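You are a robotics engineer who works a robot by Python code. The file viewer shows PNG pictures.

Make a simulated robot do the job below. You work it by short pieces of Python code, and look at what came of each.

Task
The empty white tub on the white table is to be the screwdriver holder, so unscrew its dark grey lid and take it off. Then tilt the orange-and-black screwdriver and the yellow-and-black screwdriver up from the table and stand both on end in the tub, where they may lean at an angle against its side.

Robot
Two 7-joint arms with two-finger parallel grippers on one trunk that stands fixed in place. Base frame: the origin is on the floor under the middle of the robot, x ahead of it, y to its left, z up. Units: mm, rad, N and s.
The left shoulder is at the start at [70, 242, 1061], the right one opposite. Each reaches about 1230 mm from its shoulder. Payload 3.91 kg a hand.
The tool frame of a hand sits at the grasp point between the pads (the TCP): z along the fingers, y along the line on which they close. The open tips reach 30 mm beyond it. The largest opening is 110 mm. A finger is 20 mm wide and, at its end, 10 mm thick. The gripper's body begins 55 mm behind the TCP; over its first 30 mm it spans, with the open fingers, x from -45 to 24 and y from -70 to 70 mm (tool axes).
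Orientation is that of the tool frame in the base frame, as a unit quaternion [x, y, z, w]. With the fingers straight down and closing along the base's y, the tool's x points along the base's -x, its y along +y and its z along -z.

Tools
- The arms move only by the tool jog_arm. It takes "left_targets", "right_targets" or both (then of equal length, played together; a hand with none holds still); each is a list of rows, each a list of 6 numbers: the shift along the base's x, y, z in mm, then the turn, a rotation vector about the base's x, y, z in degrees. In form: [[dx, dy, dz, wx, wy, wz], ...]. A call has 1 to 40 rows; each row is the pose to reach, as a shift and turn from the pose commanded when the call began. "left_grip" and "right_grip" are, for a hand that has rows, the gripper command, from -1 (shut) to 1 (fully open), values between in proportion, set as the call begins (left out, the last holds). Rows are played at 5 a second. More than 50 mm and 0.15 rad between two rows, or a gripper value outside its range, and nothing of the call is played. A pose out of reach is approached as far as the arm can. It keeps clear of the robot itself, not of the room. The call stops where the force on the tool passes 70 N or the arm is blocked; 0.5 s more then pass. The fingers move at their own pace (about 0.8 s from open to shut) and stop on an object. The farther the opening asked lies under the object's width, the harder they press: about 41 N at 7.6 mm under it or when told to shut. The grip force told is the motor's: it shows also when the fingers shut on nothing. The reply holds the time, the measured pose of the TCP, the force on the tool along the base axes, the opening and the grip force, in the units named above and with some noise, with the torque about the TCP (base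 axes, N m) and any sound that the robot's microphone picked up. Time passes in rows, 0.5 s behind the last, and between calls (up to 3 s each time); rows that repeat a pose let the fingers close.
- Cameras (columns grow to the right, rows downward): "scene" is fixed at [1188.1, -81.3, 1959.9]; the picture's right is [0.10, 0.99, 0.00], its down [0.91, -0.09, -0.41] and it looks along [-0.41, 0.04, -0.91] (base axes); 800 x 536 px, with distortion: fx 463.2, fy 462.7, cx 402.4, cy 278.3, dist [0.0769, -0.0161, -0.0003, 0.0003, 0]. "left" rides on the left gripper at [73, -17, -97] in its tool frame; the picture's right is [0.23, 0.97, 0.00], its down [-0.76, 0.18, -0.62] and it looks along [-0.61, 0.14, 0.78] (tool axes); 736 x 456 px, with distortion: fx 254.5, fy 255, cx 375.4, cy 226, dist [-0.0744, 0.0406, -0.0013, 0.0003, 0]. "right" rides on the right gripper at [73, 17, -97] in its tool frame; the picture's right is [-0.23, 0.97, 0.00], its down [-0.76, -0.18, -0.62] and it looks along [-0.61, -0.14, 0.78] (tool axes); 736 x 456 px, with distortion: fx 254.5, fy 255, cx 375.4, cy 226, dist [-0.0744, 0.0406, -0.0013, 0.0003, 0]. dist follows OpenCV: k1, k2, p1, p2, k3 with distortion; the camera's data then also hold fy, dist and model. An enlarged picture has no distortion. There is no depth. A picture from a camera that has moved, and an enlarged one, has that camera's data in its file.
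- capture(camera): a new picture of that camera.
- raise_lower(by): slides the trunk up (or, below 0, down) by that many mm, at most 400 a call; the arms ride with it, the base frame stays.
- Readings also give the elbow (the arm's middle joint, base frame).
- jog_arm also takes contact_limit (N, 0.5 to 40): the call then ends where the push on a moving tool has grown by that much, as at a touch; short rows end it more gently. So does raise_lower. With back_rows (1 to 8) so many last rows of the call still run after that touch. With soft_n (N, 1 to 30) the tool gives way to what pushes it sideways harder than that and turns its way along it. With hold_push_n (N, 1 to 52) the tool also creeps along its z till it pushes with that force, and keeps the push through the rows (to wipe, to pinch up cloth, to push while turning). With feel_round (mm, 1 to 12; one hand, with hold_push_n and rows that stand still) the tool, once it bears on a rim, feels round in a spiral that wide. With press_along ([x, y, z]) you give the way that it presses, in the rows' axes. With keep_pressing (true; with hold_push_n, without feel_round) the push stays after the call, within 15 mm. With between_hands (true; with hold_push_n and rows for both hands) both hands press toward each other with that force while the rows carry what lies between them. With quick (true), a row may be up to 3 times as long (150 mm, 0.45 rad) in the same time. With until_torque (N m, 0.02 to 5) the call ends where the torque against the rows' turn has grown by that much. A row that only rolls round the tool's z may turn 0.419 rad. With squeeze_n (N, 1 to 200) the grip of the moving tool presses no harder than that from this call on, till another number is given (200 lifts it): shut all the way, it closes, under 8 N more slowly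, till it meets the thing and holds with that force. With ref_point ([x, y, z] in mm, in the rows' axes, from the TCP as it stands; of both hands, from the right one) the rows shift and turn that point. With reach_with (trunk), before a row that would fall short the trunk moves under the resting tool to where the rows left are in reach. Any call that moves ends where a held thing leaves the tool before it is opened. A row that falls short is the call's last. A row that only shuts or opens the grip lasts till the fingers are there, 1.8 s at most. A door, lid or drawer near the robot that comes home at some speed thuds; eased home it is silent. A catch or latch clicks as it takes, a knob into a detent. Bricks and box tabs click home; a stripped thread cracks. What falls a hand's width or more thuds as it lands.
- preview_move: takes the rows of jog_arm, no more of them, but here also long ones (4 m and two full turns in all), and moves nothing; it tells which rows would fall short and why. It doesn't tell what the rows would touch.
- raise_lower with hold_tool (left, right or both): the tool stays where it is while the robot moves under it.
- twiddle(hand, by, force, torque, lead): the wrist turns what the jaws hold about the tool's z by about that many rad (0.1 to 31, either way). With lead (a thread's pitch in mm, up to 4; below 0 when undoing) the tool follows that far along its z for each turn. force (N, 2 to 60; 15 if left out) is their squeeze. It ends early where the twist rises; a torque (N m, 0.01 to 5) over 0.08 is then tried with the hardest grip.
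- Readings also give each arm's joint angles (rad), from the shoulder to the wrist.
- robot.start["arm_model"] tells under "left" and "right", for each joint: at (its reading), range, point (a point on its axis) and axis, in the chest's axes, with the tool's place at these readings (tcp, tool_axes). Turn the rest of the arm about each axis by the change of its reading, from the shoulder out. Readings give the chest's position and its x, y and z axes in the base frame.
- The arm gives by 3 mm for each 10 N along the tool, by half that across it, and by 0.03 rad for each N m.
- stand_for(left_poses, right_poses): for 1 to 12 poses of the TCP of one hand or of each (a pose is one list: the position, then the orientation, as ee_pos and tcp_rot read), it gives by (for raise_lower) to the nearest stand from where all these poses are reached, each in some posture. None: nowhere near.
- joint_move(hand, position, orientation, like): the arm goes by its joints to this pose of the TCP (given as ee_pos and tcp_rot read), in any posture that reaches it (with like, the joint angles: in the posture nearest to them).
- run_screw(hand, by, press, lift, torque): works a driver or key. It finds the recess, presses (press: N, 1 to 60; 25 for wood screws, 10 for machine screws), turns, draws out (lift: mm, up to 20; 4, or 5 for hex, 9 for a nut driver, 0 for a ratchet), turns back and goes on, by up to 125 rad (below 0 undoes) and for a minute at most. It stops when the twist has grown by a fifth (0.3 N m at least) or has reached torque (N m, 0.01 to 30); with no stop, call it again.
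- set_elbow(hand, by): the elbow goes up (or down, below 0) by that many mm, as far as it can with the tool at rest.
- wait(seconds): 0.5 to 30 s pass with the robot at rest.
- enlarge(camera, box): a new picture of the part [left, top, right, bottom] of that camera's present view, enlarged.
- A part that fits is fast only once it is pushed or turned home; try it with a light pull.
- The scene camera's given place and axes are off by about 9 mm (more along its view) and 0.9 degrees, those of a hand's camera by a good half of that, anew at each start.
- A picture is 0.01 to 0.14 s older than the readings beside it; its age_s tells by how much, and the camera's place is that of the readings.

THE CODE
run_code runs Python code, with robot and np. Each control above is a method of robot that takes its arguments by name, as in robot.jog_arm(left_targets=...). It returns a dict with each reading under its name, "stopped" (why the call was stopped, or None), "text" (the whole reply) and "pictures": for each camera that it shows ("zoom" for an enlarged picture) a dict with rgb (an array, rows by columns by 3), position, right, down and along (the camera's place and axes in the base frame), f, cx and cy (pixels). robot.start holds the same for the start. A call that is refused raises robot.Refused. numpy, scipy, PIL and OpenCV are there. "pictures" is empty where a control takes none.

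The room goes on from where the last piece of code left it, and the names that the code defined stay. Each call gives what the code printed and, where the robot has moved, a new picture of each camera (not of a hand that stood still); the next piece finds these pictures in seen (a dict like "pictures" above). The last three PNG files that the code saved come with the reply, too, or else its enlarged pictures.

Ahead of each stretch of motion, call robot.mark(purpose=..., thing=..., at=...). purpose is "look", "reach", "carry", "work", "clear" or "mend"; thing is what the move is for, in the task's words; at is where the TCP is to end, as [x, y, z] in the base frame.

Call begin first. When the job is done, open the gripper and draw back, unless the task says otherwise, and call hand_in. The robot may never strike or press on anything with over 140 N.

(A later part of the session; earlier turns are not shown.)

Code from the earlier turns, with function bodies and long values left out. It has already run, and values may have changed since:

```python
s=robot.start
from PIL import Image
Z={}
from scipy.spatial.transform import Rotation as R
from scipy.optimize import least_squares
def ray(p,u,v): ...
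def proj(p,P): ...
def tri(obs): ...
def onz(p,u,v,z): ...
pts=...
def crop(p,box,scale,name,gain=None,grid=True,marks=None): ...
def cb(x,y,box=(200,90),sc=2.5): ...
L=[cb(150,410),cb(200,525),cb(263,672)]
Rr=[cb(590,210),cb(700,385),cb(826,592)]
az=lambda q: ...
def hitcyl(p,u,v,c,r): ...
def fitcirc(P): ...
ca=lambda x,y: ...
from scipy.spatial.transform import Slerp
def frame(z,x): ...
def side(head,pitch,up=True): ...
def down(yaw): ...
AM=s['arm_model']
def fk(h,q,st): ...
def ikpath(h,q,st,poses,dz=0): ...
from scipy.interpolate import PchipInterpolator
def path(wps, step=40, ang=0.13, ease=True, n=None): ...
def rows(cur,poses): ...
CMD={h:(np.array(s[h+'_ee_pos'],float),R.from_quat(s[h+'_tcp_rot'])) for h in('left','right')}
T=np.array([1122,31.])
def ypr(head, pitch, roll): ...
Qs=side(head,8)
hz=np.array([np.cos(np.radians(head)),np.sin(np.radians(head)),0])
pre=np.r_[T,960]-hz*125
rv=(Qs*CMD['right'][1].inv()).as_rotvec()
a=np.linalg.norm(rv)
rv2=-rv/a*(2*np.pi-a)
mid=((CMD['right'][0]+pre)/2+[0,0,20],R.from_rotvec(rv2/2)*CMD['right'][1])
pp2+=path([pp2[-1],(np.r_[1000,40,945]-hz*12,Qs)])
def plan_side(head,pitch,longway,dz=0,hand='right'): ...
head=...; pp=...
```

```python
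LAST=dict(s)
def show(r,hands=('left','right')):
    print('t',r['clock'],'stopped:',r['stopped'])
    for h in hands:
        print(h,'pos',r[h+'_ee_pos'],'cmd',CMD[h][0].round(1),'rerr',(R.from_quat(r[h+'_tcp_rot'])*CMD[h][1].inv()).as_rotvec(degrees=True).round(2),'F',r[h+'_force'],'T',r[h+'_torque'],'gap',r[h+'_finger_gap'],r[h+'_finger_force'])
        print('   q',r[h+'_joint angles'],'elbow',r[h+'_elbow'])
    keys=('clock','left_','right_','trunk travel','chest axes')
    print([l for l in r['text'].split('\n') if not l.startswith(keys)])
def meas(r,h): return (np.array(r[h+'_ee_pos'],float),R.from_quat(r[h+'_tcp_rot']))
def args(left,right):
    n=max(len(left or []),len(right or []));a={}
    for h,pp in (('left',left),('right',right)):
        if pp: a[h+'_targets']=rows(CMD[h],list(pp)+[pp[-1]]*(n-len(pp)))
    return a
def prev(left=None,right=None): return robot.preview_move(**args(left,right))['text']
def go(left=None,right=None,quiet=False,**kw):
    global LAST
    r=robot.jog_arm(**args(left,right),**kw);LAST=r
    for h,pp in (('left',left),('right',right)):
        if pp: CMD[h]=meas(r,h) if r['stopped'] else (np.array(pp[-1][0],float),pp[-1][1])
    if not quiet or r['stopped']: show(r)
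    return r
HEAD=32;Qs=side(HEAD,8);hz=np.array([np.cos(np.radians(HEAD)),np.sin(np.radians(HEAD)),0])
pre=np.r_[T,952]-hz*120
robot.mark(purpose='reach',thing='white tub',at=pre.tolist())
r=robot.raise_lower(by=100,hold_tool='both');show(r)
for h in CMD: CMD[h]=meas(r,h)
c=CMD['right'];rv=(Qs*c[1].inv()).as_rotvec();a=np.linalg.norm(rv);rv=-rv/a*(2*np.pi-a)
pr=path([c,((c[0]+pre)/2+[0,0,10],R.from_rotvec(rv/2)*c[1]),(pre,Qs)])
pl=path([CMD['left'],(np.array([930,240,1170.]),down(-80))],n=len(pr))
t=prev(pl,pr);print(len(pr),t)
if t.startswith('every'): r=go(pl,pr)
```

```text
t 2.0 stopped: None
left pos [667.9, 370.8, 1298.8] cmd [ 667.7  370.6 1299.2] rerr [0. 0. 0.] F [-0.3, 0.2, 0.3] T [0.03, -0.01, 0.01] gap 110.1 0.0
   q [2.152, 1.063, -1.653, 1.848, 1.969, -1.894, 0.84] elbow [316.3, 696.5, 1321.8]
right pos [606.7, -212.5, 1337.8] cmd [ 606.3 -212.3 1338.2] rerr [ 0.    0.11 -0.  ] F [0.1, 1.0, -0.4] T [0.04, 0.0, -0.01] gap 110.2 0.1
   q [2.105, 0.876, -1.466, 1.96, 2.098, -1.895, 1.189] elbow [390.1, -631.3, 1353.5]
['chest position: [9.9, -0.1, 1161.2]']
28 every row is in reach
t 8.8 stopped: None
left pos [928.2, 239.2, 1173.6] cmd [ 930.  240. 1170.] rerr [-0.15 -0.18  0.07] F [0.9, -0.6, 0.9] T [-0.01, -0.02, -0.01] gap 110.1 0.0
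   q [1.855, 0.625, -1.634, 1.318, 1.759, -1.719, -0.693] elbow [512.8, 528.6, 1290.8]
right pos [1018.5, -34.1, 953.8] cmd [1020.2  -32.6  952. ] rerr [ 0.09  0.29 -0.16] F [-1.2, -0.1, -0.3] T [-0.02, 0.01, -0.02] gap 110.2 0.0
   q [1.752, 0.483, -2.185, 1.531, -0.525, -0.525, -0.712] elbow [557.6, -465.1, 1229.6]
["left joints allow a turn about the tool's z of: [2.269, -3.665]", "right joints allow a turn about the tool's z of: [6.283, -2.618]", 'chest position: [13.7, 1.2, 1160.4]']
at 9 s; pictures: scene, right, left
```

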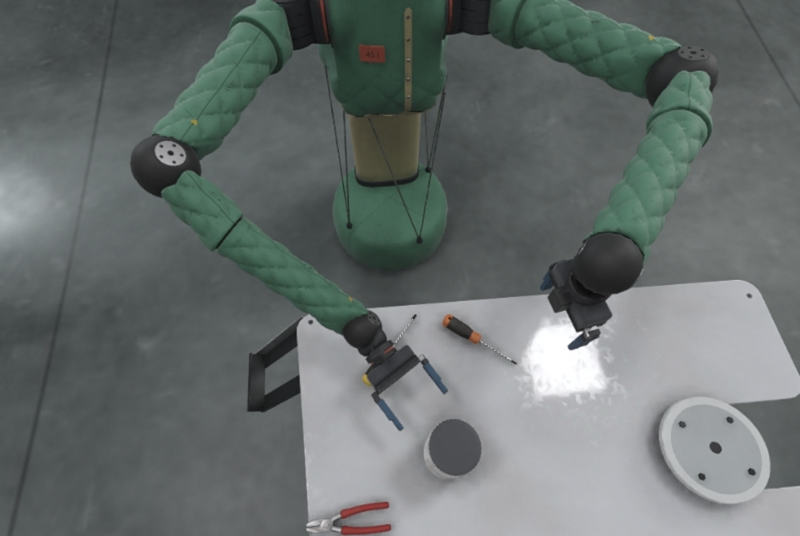

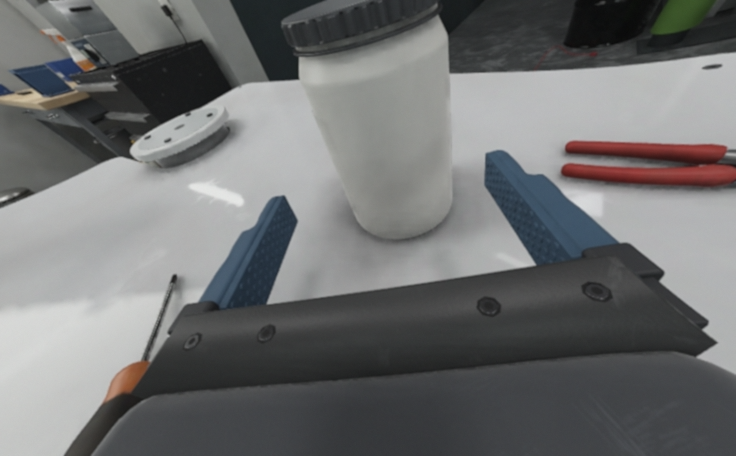

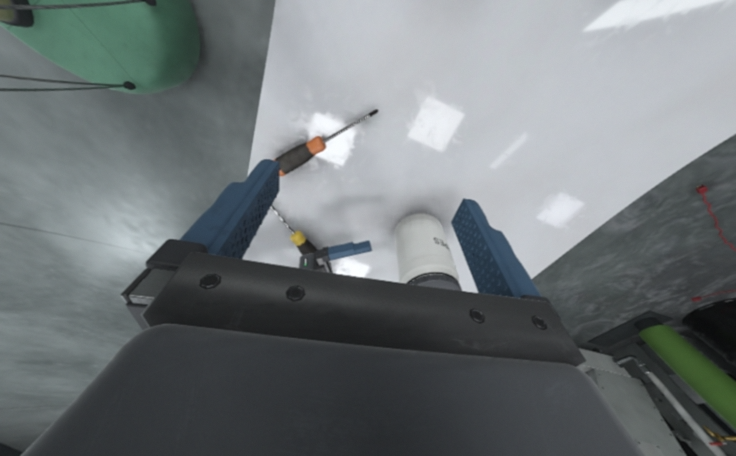

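```python
S1=dict(seen);R1=dict(LAST)
def zoom(cam,box,key):
    Z[key]=robot.enlarge(camera=cam,box=box)['pictures']['zoom'];return Z[key]
zoom('scene',[345,340,505,490],'s1');zoom('right',[250,0,530,260],'r1');zoom('left',[240,140,500,300],'l1')
P,Q=meas(LAST,'right')
tips=np.array([[x,y,30] for y in(-55,55) for x in (10,-10)],float)
print(proj(Z['r1'],P+Q.apply(tips)));print(proj(Z['s1'],P+Q.apply(tips)));print(proj(Z['l1'],P+Q.apply(tips)))
print(Q.inv().apply(Z['r1']['position']-P))
P,Q=meas(LAST,'left');print(proj(Z['l1'],P+Q.apply(tips)));print(Q.inv().apply(Z['l1']['position']-P))
```

```text
[[185.894 335.478]
 [210.131 381.263]
 [518.326 264.432]
 [517.216 321.175]]
[[475.95  194.608]
 [470.147 196.835]
 [327.237 314.886]
 [324.158 314.841]]
[[382.379 317.516]
 [377.932 295.921]
 [405.864 426.844]
 [401.29  404.778]]
[ 71.801  14.588 -98.091]
[[118.753  54.864]
 [118.782 145.244]
 [657.619 168.338]
 [616.851 241.373]]
[ 74.188 -18.831 -95.577]
at 9 s; pictures: 050_zoom.png, 051_zoom.png, 052_zoom.png
```

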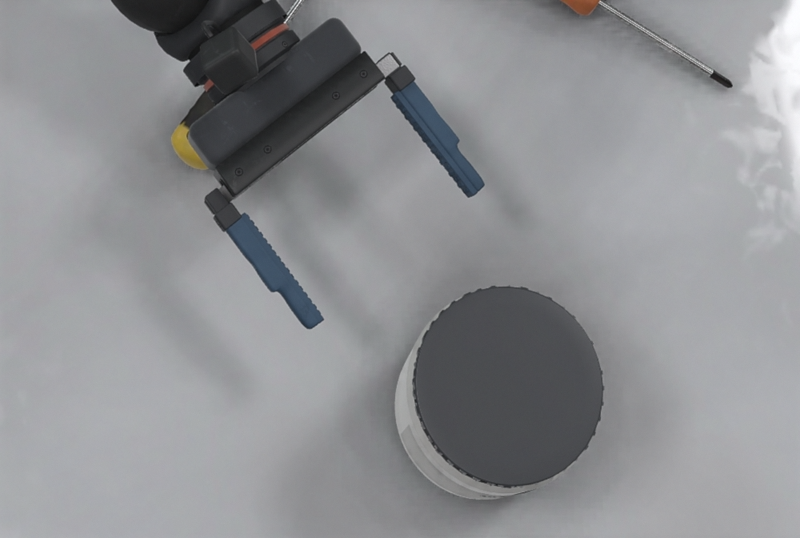

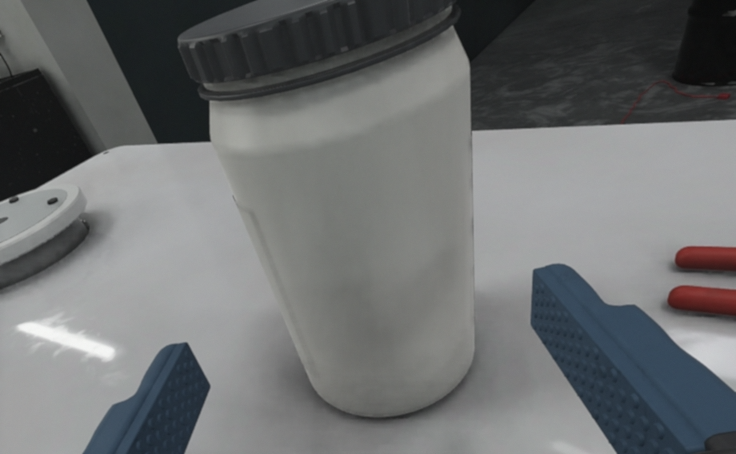

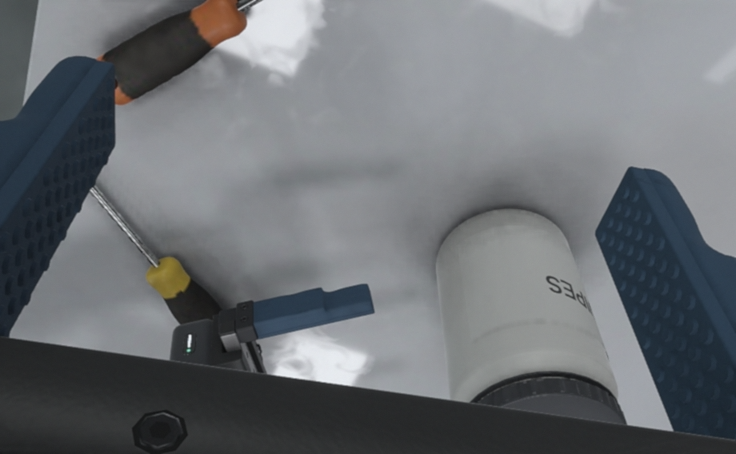

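```python
zoom('left',[265,85,415,185],'l1o');zoom('right',[90,255,250,410],'r1o');zoom('right',[265,0,465,100],'r1lid')
```

```text
at 9 s; pictures: 053_zoom.png, 054_zoom.png, 055_zoom.png
```

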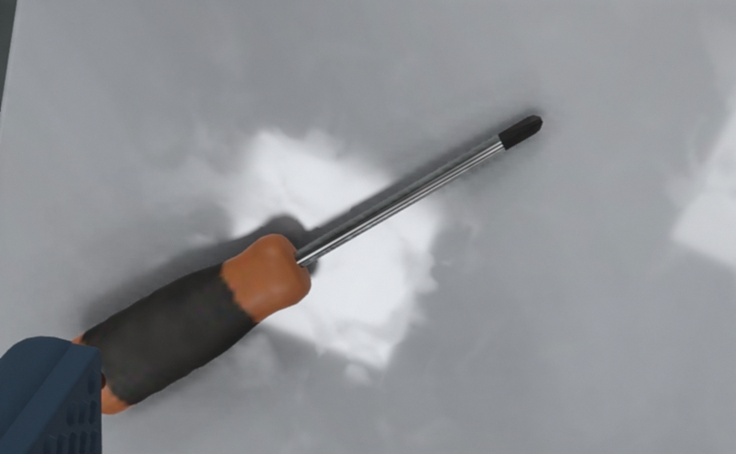

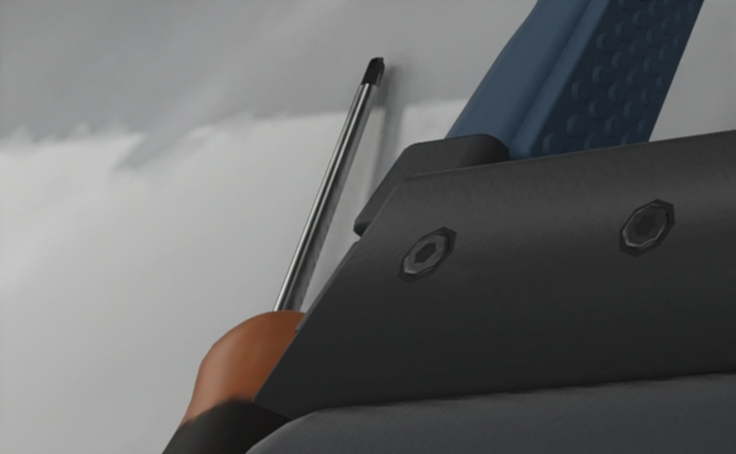

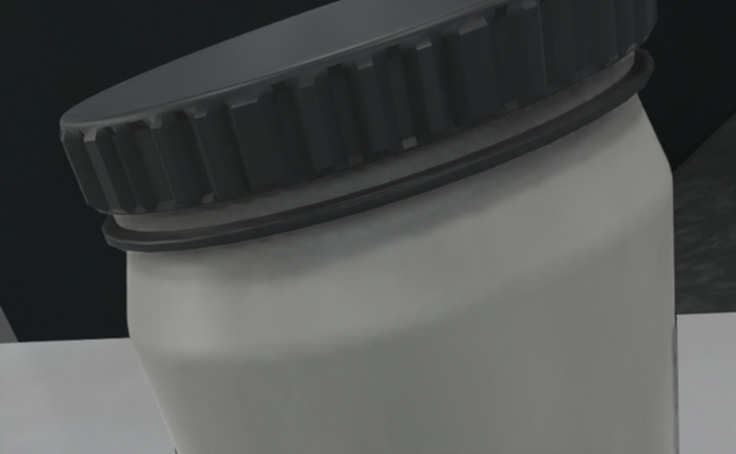

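```python
CAM={'s':0,'r':1,'l':2}
def corr(p,c):
    M=np.stack([p['right'],p['down'],p['along']],1);M2=M@R.from_rotvec(np.radians(c[3:6])).as_matrix()
    q={k:v for k,v in p.items()};q['position']=p['position']+M@c[:3];q['right'],q['down'],q['along']=M2.T;return q
OBS={k:[(n,*q) for n,q in zip(['s_sd','r_sd','l_sd'],v)] for k,v in pts.items()}
OBS['otip']+=[('l1o',542,120),('r1o',379,58),('s1',731,85)]
OBS['oneck']+=[('l1o',299,259)]
OBS['yneck']+=[('l1',157,264)]
names=list(OBS)
PR,QR=meas(R1,'right');PL,QL=meas(R1,'left')
FING=[('r1',PR,QR,[(1,-1,186,343),(-1,-1,210,386),(1,1,533,270),(-1,1,531,324)],3),
      ('l1',PL,QL,[(1,-1,115,64),(-1,-1,115,147),(1,1,630,168),(-1,1,596,234)],4),
      ('s1',PR,QR,[(0,-1,468.5,195.5),(0,1,323,320)],1.5)]
SIL=[('r1',-1,[(214,147),(226,176),(310,382)]),('r1',1,[(471,90),(472,160),(473,250),(474,330)]),
     ('r_tub',1,L),('r_tub',-1,Rr),('l1',1,[(437,270),(443,335),(451,398)]),('l1',-1,[(571,245),(612,372)])]
BASE=[('r1',[(330,403),(350,413),(380,417),(410,413),(440,399),(465,375)]),('r_tub',[cb(*q) for q in [(160,197),(220,148),(300,108),(390,90),(460,98)]]),('l1',[(460,222),(485,211),(510,208),(540,214)])]
LIDT=[('s_tub',[ca(*q) for q in [(490,83),(862,440),(520,830),(162,470),(250,208),(760,212),(770,715),(270,725)]]),('r1lid',[(100,121),(200,98),(300,67),(400,34),(480,4),(200,46),(300,13)])]
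LIDB=[('r1lid',[(200,205),(300,180),(450,133),(560,92)])]
def res(x,detail=False):
    C=x[:18].reshape(3,6);cx,cy,r,zt,zl,rl,zb,hg,hw=x[18:27];X=x[27:].reshape(-1,3)
    cache={}
    def g(n):
        if n not in cache: cache[n]=corr(Z[n],C[CAM[n[0]]])
        return cache[n]
    o={}
    o['prior']=np.r_[C[0]/[5,5,8,.55,.55,.55],C[1]/[3,3,4,.35,.35,.35],C[2]/[3,3,4,.35,.35,.35],(hg-55.6)/.7,(hw-9.3)/1]
    o['pts']=np.concatenate([(proj(g(n),X[i])[0]-[u,v])/np.hypot(1.5,Z[n]['f']*1.2/np.linalg.norm(X[i]-Z[n]['position'])) for i,k in enumerate(names) for n,u,v in OBS[k]])
    o['fing']=np.concatenate([(proj(g(n),P+Q.apply([a*hw,b*hg,30]))[0]-[u,v])/sg for n,P,Q,l,sg in FING for a,b,u,v in l])
    t=[]
    for n,sg,l in SIL:
        for q in l:
            oo,d=ray(g(n),*q);d=d[:2]/np.linalg.norm(d[:2]);w=np.array([cx,cy])-oo[:2];t.append((sg*(d[0]*w[1]-d[1]*w[0])-r)/1.0)
    o['sil']=np.array(t)
    rad=lambda n,q,z:np.linalg.norm(onz(g(n),*q,z)[:2]-[cx,cy])
    o['base']=np.array([(rad(n,q,zt+2)-(r-1))/3 for n,l in BASE for q in l]+[(rad('s_tub',ca(*q),zt+6)-r)/2 for q in [(82,480),(100,645),(220,808),(380,880)]])
    o['lidt']=np.array([(rad(n,q,zl)-rl)/(1 if n[0]=='s' else 6) for n,l in LIDT for q in l])
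    o['lidb']=np.array([(rad(n,q,zb)-rl)/4 for n,l in LIDB for q in l])
    return o if detail else np.concatenate(list(o.values()))
x0=np.r_[np.zeros(18),1123,28,52.5,855,1025,49,1010,55.5,9.5,np.concatenate([tri([(Z[n],u,v) for n,u,v in OBS[k]])[0] for k in names])]
f=least_squares(res,x0,loss='soft_l1');x=f.x
CC=x[:18].reshape(3,6)
print(CC);print('cx cy r zt zl rl zb hg hw',x[18:27]);print(dict(zip(names,x[27:].reshape(-1,3))))
for k,v in res(x,True).items():print(k,v.round(1))
cc=lambda n:corr(Z[n],CC[CAM[n[0]]])
print('tub in tool',QR.inv().apply(np.r_[x[18:20],940]-PR))
```

```text
[[-2.46  -1.037 -2.482  0.116  0.406  0.484]
 [-1.258 -3.57   3.645 -0.629 -0.346 -0.2  ]
 [ 2.972  1.742 -9.372  0.246  0.11   0.417]]
cx cy r zt zl rl zb hg hw [1124.604   26.504   52.058  851.582 1026.285   48.817 1014.816   55.785    9.503]
{'ytip': array([793.216,  -1.072, 855.34 ]), 'yhole': array([ 943.379, -133.213,  882.407]), 'yneck': array([875.778, -71.156, 862.584]), 'otip': array([944.453, 223.619, 855.021]), 'ohole': array([822.204,  79.226, 880.606]), 'oneck': array([880.733, 146.918, 865.968])}
prior [-0.5 -0.2 -0.3  0.2  0.7  0.9 -0.4 -1.2  0.9 -1.8 -1.  -0.6  1.   0.6 -2.3  0.7  0.3  1.2  0.3  0.2]
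pts [-0.2  0.1  0.1 -0.4 -0.1  0.3  0.2 -0.2 -0.3  0.7  0.2 -0.3  0.2  0.3  0.3  0.1 -0.3 -0.5  0.3 -0.  -0.3 -0.5  0.8  0.3 -0.8 -0.1  0.2 -0.4  0.6  0.1  0.1
 -0.1  0.2  0.2  0.1  0.2 -0.1 -0.3  1.1 -0.8 -0.4 -1.5 -0.8  0.4  1.   0.1]
fing [ 0.4 -0.6  0.3 -0.3  0.5 -0.4  0.3  0.  -0.   0.3  0.1 -0.4 -0.5  0.2 -0.5  0.2  0.6  1.4 -1.  -0.1]
sil [-0.8 -0.7  0.3  0.3  0.3  0.1 -0.1  0.  -0.2 -0.3 -0.2  0.3  0.2  0.4  0.9 -0.2  0.6 -1.2]
base [-0.3 -0.2 -0.2 -0.  -0.2 -0.1 -0.2 -0.3 -0.   0.2 -0.   0.9  0.5  0.2  0.1  0.2 -0.  -0.5 -0.1]
lidt [ 0.4  0.4  0.1 -0.3 -1.2 -0.2 -0.3  0.7  0.1  0.3  0.1  0.2 -0.   1.2 -0.4]
lidb [ 0.  -0.3 -0.1  0.5]
tub in tool [  3.779   4.548 122.826]
at 9 s; pictures: none, as the robot has not moved
```

```python
T=np.array([1124.6,26.5]);ZT=851.6
def bias(h): return CMD[h][0]-meas(LAST,h)[0]
b=bias('right')
G=np.r_[T,936]-hz*13
robot.mark(purpose='reach',thing='white tub',at=G.tolist())
pr=path([CMD['right'],(np.r_[T,941]-hz*70+b,Qs),(G+b,Qs)],step=16)
print(len(pr),prev(None,pr));r=go(None,pr)
zoom('scene',[380,380,510,490],'s2');zoom('right',[150,60,680,340],'r2')
```

```text
7 every row is in reach
t 11.2 stopped: None
left pos [928.5, 239.6, 1173.1] cmd [ 930.  240. 1170.] rerr [-0.15 -0.18  0.07] F [-0.3, 0.0, 0.1] T [0.01, 0.02, -0.01] gap 110.1 0.0
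   q [1.857, 0.623, -1.632, 1.318, 1.761, -1.721, -0.693] elbow [512.1, 527.6, 1287.9]
right pos [1111.1, 22.8, 932.9] cmd [1115.3   21.1  934.2] rerr [ 0.07  0.37 -0.18] F [-0.2, -0.6, 0.1] T [-0.06, 0.03, -0.01] gap 110.2 0.2
   q [1.634, 0.316, -2.091, 1.185, -0.621, -0.379, -0.62] elbow [593.9, -380.4, 1174.5]
["right joints allow a turn about the tool's z of: [6.283, -2.793]", 'chest position: [14.4, 0.8, 1158.9]']
at 11 s; pictures: scene, right, 058_zoom.png, 059_zoom.png
```

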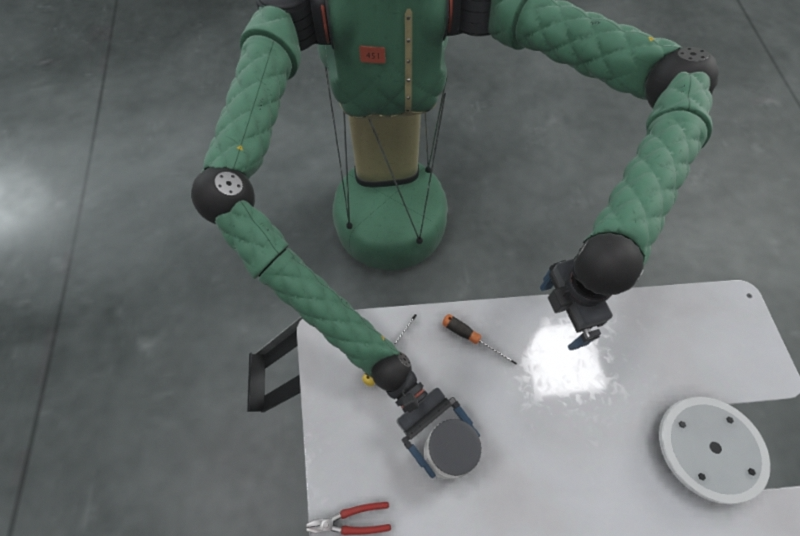

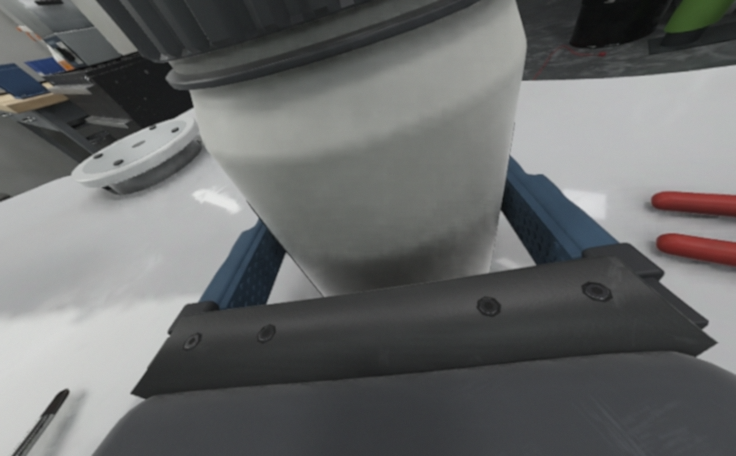

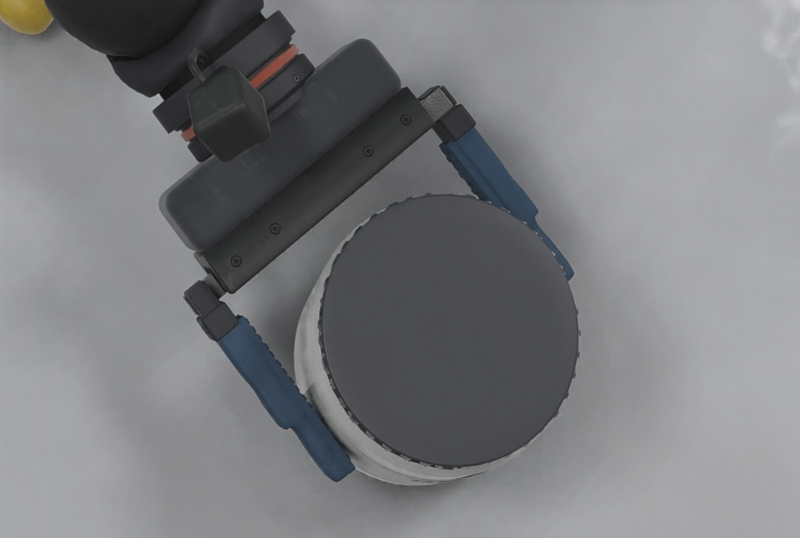

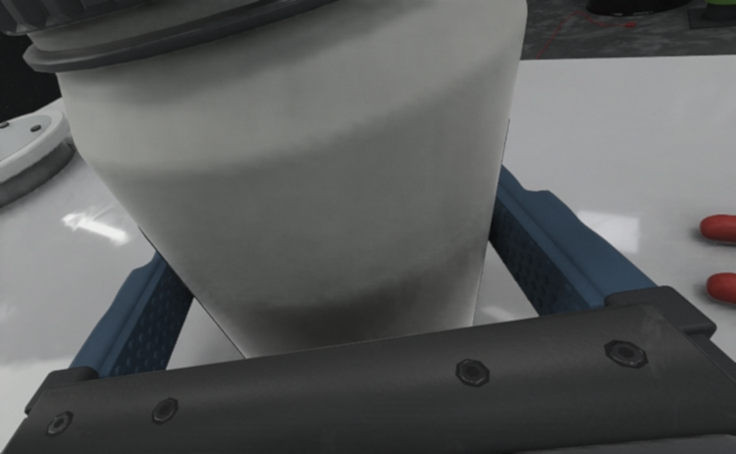

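```python
r=go(None,[CMD['right']],right_grip=-1)
PG,QG=meas(r,'right');CMD_G=CMD['right']
if 98<r['right_finger_gap']<108:
    D=np.array([-105,8,0.])
    T2=T+D[:2]
    robot.mark(purpose='carry',thing='white tub',at=(PG+D).tolist())
    c=CMD['right'][0]
    pr=path([CMD['right'],(c+D*.06+[0,0,10],Qs),(c+D*.5+[0,0,13],Qs),(c+D*.95+[0,0,9],Qs),(c+D+[0,0,2],Qs)],step=14)
    pl=path([CMD['left'],(np.r_[T2,1085],down(-190))],ang=.14)
    t=prev(pl,pr);print(len(pr),len(pl),t)
    if t.startswith('every'): r=go(pl,pr)
```

```text
t 12.3 stopped: None
left pos [928.5, 239.5, 1173.2] cmd [ 930.  240. 1170.] rerr [-0.15 -0.18  0.07] F [-1.2, -0.5, -0.5] T [0.02, 0.0, 0.01] gap 110.1 0.0
   q [1.857, 0.623, -1.632, 1.318, 1.761, -1.721, -0.693] elbow [512.1, 527.6, 1287.9]
right pos [1110.9, 23.1, 933.4] cmd [1115.3   21.1  934.2] rerr [-0.1   0.32 -0.33] F [0.7, -0.4, -0.3] T [0.04, 0.0, 0.01] gap 100.5 41.3
   q [1.639, 0.314, -2.098, 1.187, -0.611, -0.38, -0.627] elbow [594.7, -377.9, 1175.8]
["right joints allow a turn about the tool's z of: [6.283, -2.793]", 'chest position: [14.4, 0.8, 1158.8]']
9 14 every row is in reach
t 16.3 stopped: None
left pos [1016.7, 32.0, 1087.8] cmd [1019.6   34.5 1085. ] rerr [ 0.24  0.09 -0.1 ] F [0.6, -0.2, 0.0] T [0.0, -0.01, 0.04] gap 110.1 0.0
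   q [1.716, 0.227, -1.585, 0.932, 1.665, -1.663, -2.609] elbow [599.9, 328.8, 1236.9]
right pos [1006.9, 30.9, 937.5] cmd [1010.3   29.1  936.2] rerr [-0.1   0.32 -0.33] F [0.0, 0.1, -0.9] T [-0.01, -0.01, -0.03] gap 100.5 40.9
   q [1.756, 0.375, -2.218, 1.518, -0.44, -0.604, -0.737] elbow [581.6, -411.0, 1231.5]
["left joints allow a turn about the tool's z of: [0.349, -5.585]", "right joints allow a turn about the tool's z of: [5.76, -2.618]", 'chest position: [15.6, -0.9, 1159.7]']
at 16 s; pictures: scene, right, left
```

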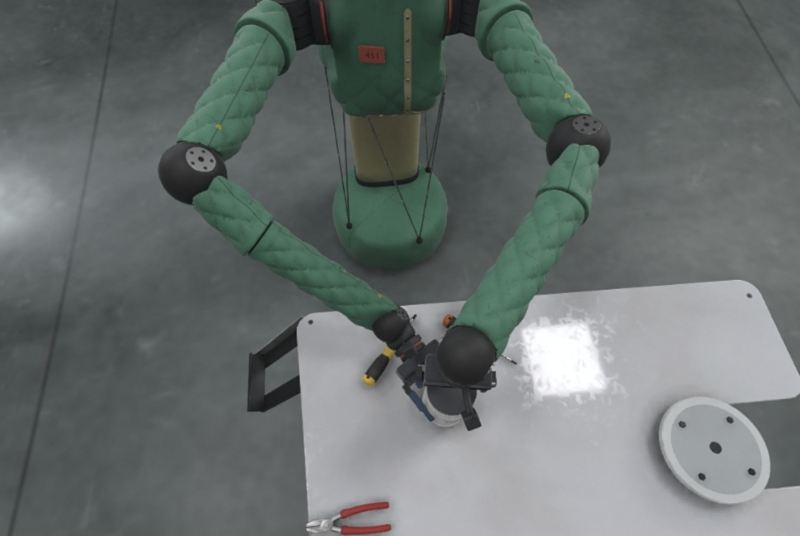

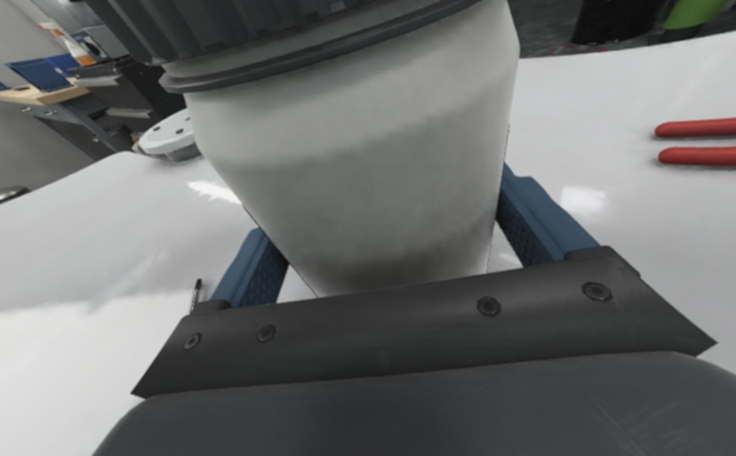

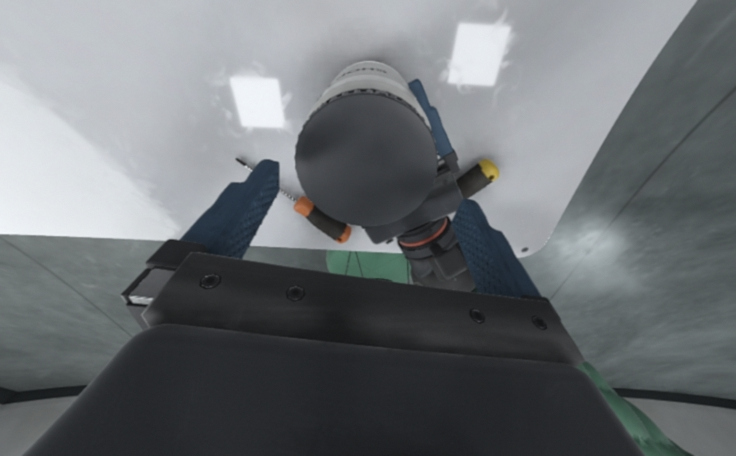

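```python
R3=dict(LAST)
zoom('left',[270,70,490,240],'l3');zoom('left',[215,130,515,270],'l3w');zoom('scene',[380,330,520,445],'s3')
p=cc('l3')
def circ(c,r,z,n=72):
    a=np.linspace(0,2*np.pi,n,endpoint=False);return np.c_[c[0]+r*np.cos(a),c[1]+r*np.sin(a),np.full(n,z)]
Pn,Qn=meas(LAST,'right')
tt=QG.inv().apply(np.r_[T,1026.3]-PG);print(tt);tt[1]=0;pred=Pn+Qn.apply(tt);print(pred)
crop(Z['l3'],[0,0,736,454],1.5,'a.png',gain=(0,170),marks=proj(p,circ(pred,48.8,pred[2])))
Image.fromarray(Z['l3w']['rgb']).save('b.png');Image.fromarray(Z['s3']['rgb']).save('c.png')
```

```text
[93.874  4.163 -0.142]
[1018.414   37.843 1030.406]
at 16 s; pictures: a.png, b.png, c.png
```

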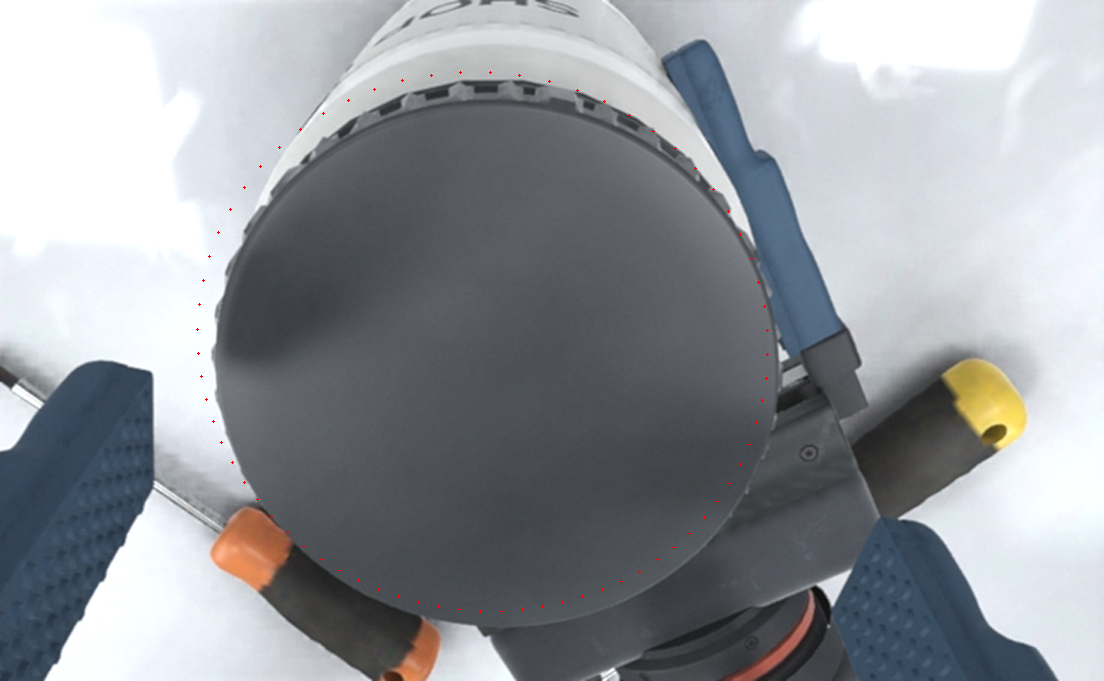

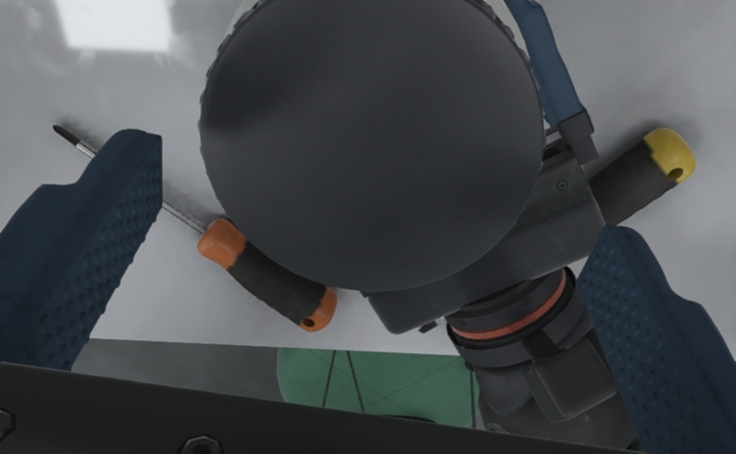

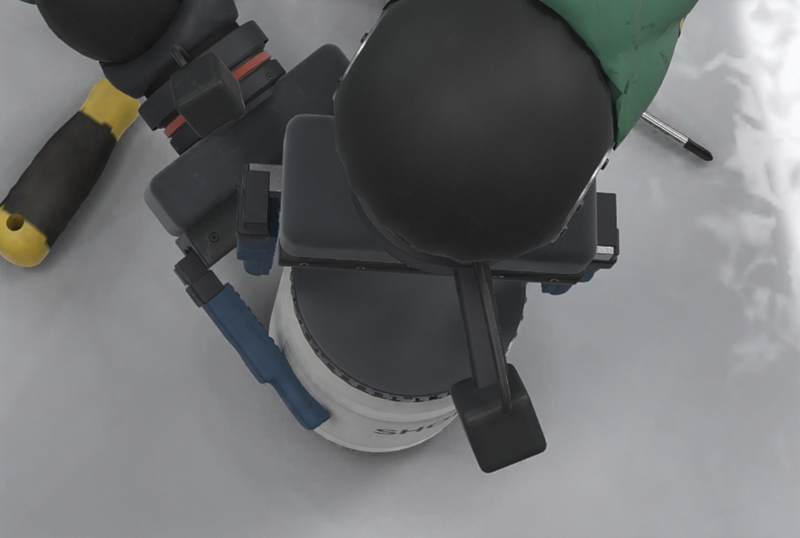

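```python
c15=lambda x,y:cb(x,y,(0,0),1.5)
E=[c15(*q) for q in [(490,99),(400,111),(320,157),(262,225),(228,295),(218,365),(240,470),(320,568),(400,610),(500,628),(600,610),(700,550),(762,460),(777,360),(757,265),(700,185),(600,118)]]
OBS['otip'].append(('l3w',54,127));OBS['ohole'].append(('l3w',308,323));OBS['yhole'].append(('l3w',676,174))
f=least_squares(res,x,loss='soft_l1');x=f.x;CC=x[:18].reshape(3,6)
print(CC);print('cx cy r zt zl rl zb hg hw',x[18:27]);print(dict(zip(names,x[27:].reshape(-1,3))));print(res(x,True)['pts'].round(1))
p=cc('l3')
for z in (1024,1027,1030,1033): print(z,fitcirc([onz(p,*q,z) for q in E]))
# tub in the right hand's camera
pr_=corr(seen['right'],CC[1])
aa=[np.arctan2(*ray(pr_,*q)[1][[1,0]]) for q in [(216,168),(240,200),(518,65),(510,125)]];print(np.degrees(aa))
a1=np.mean(aa[:2]);a2=np.mean(aa[2:]);Dd=52.06/np.sin((a1-a2)/2);print(pr_['position'][:2]+Dd*np.array([np.cos((a1+a2)/2),np.sin((a1+a2)/2)]))
p=cc('s3');print(fitcirc([onz(p,*q,1030) for q in [(294,275),(302,322),(330,362),(370,387),(410,395),(445,392),(521,320),(526,288)]]))
```

```text
[[ -1.928  -0.678  -5.411   0.201   0.333   0.408]
 [ -1.306  -3.352   2.596  -0.614  -0.378  -0.256]
 [  3.016   1.898 -10.065   0.31    0.054   0.404]]
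cx cy r zt zl rl zb hg hw [1124.35    26.521   52.162  851.503 1026.947   48.934 1015.417   56.013    9.555]
{'ytip': array([792.181,  -1.668, 856.43 ]), 'yhole': array([ 942.084, -133.555,  883.794]), 'yneck': array([874.888, -71.727, 863.161]), 'otip': array([943.271, 223.413, 855.566]), 'ohole': array([820.822,  78.523, 882.375]), 'oneck': array([879.763, 146.731, 866.247])}
[-0.1  0.   0.  -0.4 -0.1  0.3  0.4 -0.9 -0.3  0.7  0.1 -0.3  0.2 -0.4  0.2  0.2  0.1  0.1  0.1 -0.5  0.1  0.5 -0.4 -0.5  1.   0.2 -0.4 -0.2 -0.5  0.1  0.3
  0.3 -0.1 -0.1 -0.6 -2.   0.  -0.2  0.3  0.2 -0.5 -0.4 -0.4 -0.9  1.1 -0.6 -0.4 -1.6 -0.3  0.4  0.7  0.5]
1024 (array([1011.544,   35.422,   51.124]), np.float64(0.8178394770361308))
1027 (array([1013.014,   35.384,   50.214]), np.float64(0.8032906950247636))
1030 (array([1014.483,   35.347,   49.305]), np.float64(0.7887419105766114))
1033 (array([1015.953,   35.309,   48.395]), np.float64(0.7741931286820076))
[72.133 72.45   7.094  6.875]
[1021.177   35.979]
(array([1017.988,   37.369,   49.422]), np.float64(0.4630298624619442))
at 16 s; pictures: none, as the robot has not moved
```

```python
LG=np.array([1016.5,35.8,1044.0])
robot.mark(purpose='reach',thing='dark grey lid',at=LG.tolist())
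b=bias('left')
pl=path([CMD['left'],(LG+b+[0,0,22],CMD['left'][1]),(LG+b,CMD['left'][1])],step=11)
pr=path([CMD['right'],(CMD['right'][0]+[0,0,-4.8],Qs)],n=3)
r=go(pl,pr)
zoom('left',[200,110,560,310],'l4');zoom('scene',[380,340,520,445],'s4')
```

```text
t 17.7 stopped: None
left pos [1018.0, 37.9, 1045.9] cmd [1019.4   38.3 1041.2] rerr [ 0.12  0.1  -0.1 ] F [-0.1, -0.1, -0.7] T [0.0, 0.03, 0.0] gap 110.1 0.1
   q [1.681, 0.241, -1.606, 0.949, 1.655, -1.618, -2.608] elbow [600.5, 333.5, 1219.0]
right pos [1006.3, 29.7, 934.0] cmd [1010.3   29.1  931.4] rerr [-0.03  0.08 -0.34] F [-1.1, -1.6, 4.0] T [0.03, -0.07, -0.02] gap 100.5 41.0
   q [1.747, 0.377, -2.215, 1.515, -0.449, -0.609, -0.735] elbow [580.2, -412.4, 1228.7]
["left joints allow a turn about the tool's z of: [0.349, -5.585]", "right joints allow a turn about the tool's z of: [5.76, -2.618]", 'chest position: [13.5, -0.8, 1159.8]']
at 18 s; pictures: scene, right, left, 069_zoom.png, 070_zoom.png
```

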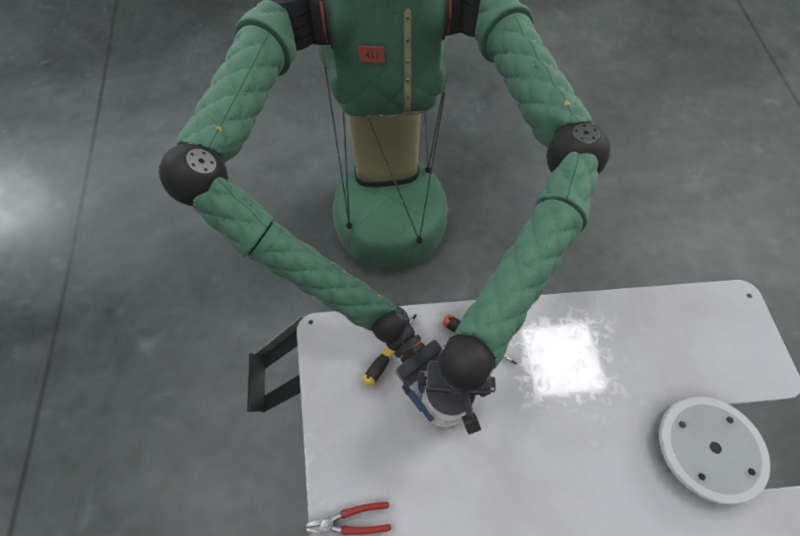

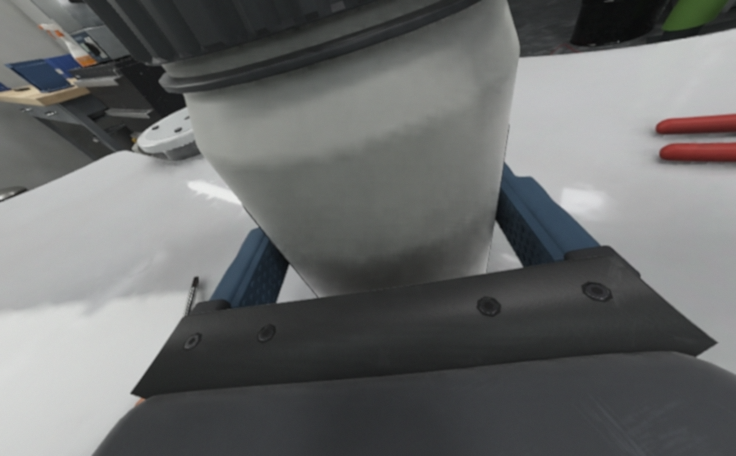

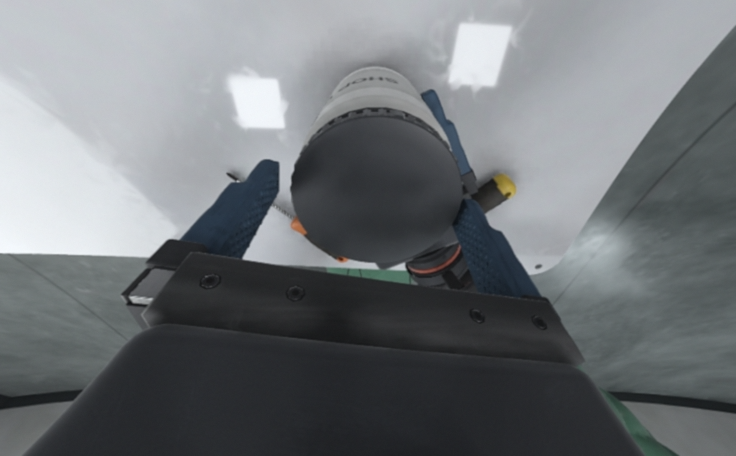

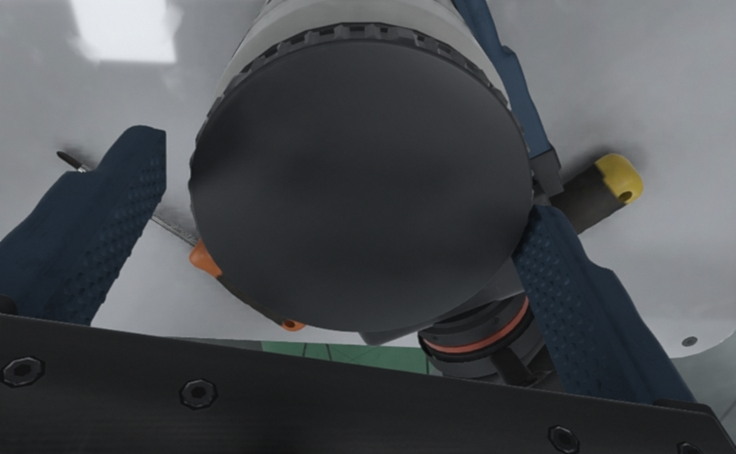

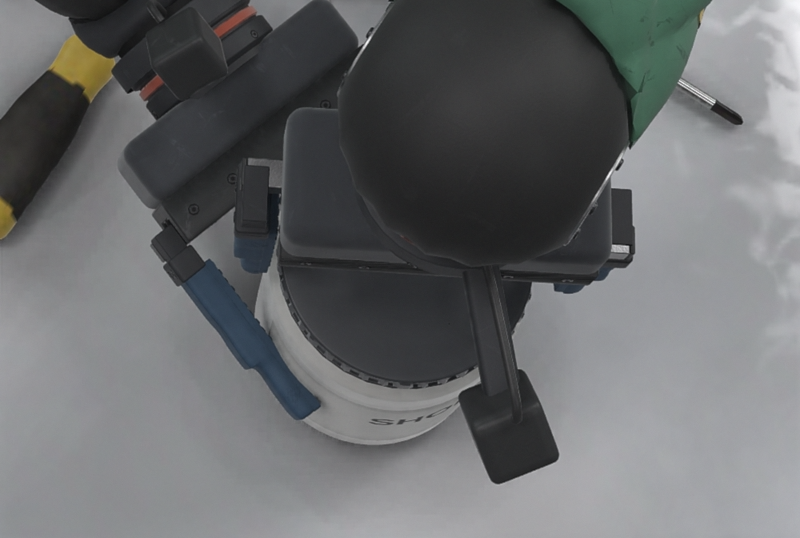

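```python
p=cc('l4')
E=[(368,40),(300,50),(240,87),(203,140),(191,190),(200,238),(240,292),(300,322),(370,332),(440,316),(495,280),(526,228),(531,180),(512,125),(470,77),(420,50)]
for z in (1021,1024,1027,1030): print(z,fitcirc([onz(p,*q,z) for q in E]))
P,Q=meas(LAST,'left');print(P)
ft=[onz(p,*q,P[2]-30) for q in [(165,131),(166,190),(536,205),(513,254)]];print(np.array(ft),np.mean(ft,0))
cfit=fitcirc([onz(p,*q,1027) for q in E])[0]
crop(Z['l4'],[100,0,650,360],2,'a.png',gain=(0,170),marks=np.r_[proj(p,circ(cfit,cfit[2],1027)),proj(p,circ(cfit,cfit[2],1015.4))[list(range(8))+list(range(-8,0))]])
p=cc('s4');print(fitcirc([onz(p,*q,1027) for q in [(282,270),(292,308),(320,347),(360,372),(410,383),(460,375),(524,310),(530,287)]]))
crop(Z['s4'],[200,140,660,460],2,'b.png',gain=(0,170),marks=proj(p,P+Q.apply([[a,b,30] for a in (-9.5,9.5) for b in (-65,-56,56,65)])))
```

```text
1021 (array([1011.219,   34.637,   51.093]), np.float64(0.8304202351185026))
1024 (array([1013.203,   34.762,   49.906]), np.float64(0.8111297732645184))
1027 (array([1015.188,   34.887,   48.72 ]), np.float64(0.7918393183507462))
1030 (array([1017.172,   35.013,   47.533]), np.float64(0.7725488583569984))
[1018.    37.9 1045.9]
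[[1034.463   91.289 1015.9  ]
 [1015.149   94.63  1015.9  ]
 [1014.897  -20.014 1015.9  ]
 [ 995.354  -17.406 1015.9  ]] [1014.966   37.125 1015.9  ]
(array([1018.268,   36.023,   49.086]), np.float64(0.3468260010596609))
at 18 s; pictures: a.png, b.png
```

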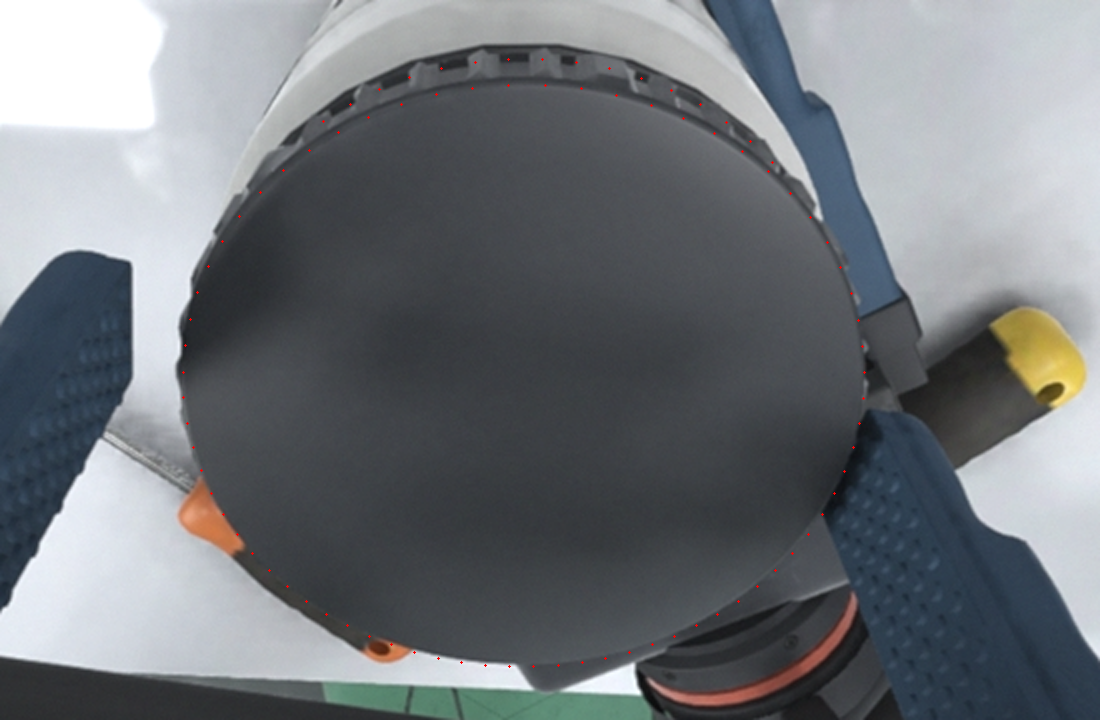

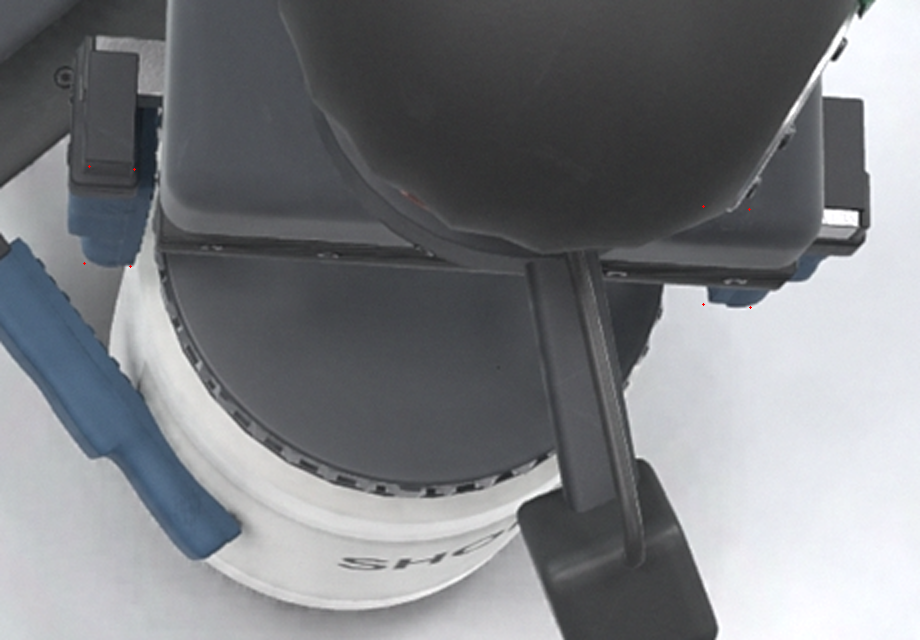

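```python
r=go([(CMD['left'][0]+[0,-2.2,-1.5],CMD['left'][1])],None,left_grip=-1)
YAW=-190
def turn(deg,lead=3.0,step=14,**kw):
    global YAW
    n=int(np.ceil(abs(deg)/step));c=CMD['left'][0]
    pl=[(c+[0,0,lead*deg*i/n/360],down(YAW+deg*i/n)) for i in range(1,n+1)]
    rr=[[*map(float,P-c),0,0,float(deg*(i+1)/n)] for i,(P,Q) in enumerate(pl)]
    global LAST
    r=robot.jog_arm(left_targets=rr,**kw);LAST=r
    if r['stopped']:
        CMD['left']=meas(r,'left');print('YAW needs resync')
    else: CMD['left']=pl[-1];YAW+=deg
    show(r);return r
if 92<r['left_finger_gap']<102:
    robot.mark(purpose='work',thing='dark grey lid',at=r['left_ee_pos'])
    r=turn(60,step=7.5)
```

```text
t 18.6 stopped: None
left pos [1016.6, 36.4, 1044.8] cmd [1019.4   36.1 1039.7] rerr [ 0.24  0.09 -0.1 ] F [1.3, 0.8, 2.1] T [0.03, -0.06, -0.03] gap 98.4 41.5
   q [1.679, 0.237, -1.604, 0.949, 1.653, -1.62, -2.606] elbow [601.4, 331.9, 1216.0]
right pos [1006.4, 29.6, 934.0] cmd [1010.3   29.1  931.4] rerr [ 0.15  0.05 -0.33] F [-1.0, -0.2, 4.4] T [0.05, -0.11, 0.01] gap 100.5 41.0
   q [1.745, 0.379, -2.213, 1.515, -0.45, -0.607, -0.735] elbow [581.4, -415.9, 1226.0]
["left joints allow a turn about the tool's z of: [0.349, -5.585]", 'chest position: [13.3, -0.8, 1159.8]']
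t 20.6 stopped: None
left pos [1015.2, 37.9, 1045.7] cmd [1019.4   36.1 1040.2] rerr [ 0.    0.   -0.31] F [1.6, -0.4, 6.3] T [-0.05, -0.04, -0.09] gap 98.4 41.3
   q [1.689, 0.239, -1.63, 0.953, 1.676, -1.604, -1.56] elbow [598.1, 334.6, 1224.5]
right pos [1006.5, 30.2, 933.9] cmd [1010.3   29.1  931.4] rerr [-0.12 -0.1   0.02] F [0.8, 0.9, 4.2] T [-0.03, -0.08, 0.19] gap 100.2 39.0
   q [1.742, 0.377, -2.211, 1.511, -0.457, -0.604, -0.733] elbow [581.4, -415.9, 1226.0]
["left joints allow a turn about the tool's z of: [1.396, -4.538]", 'chest position: [13.1, -1.6, 1159.4]']
at 21 s; pictures: scene, left
```

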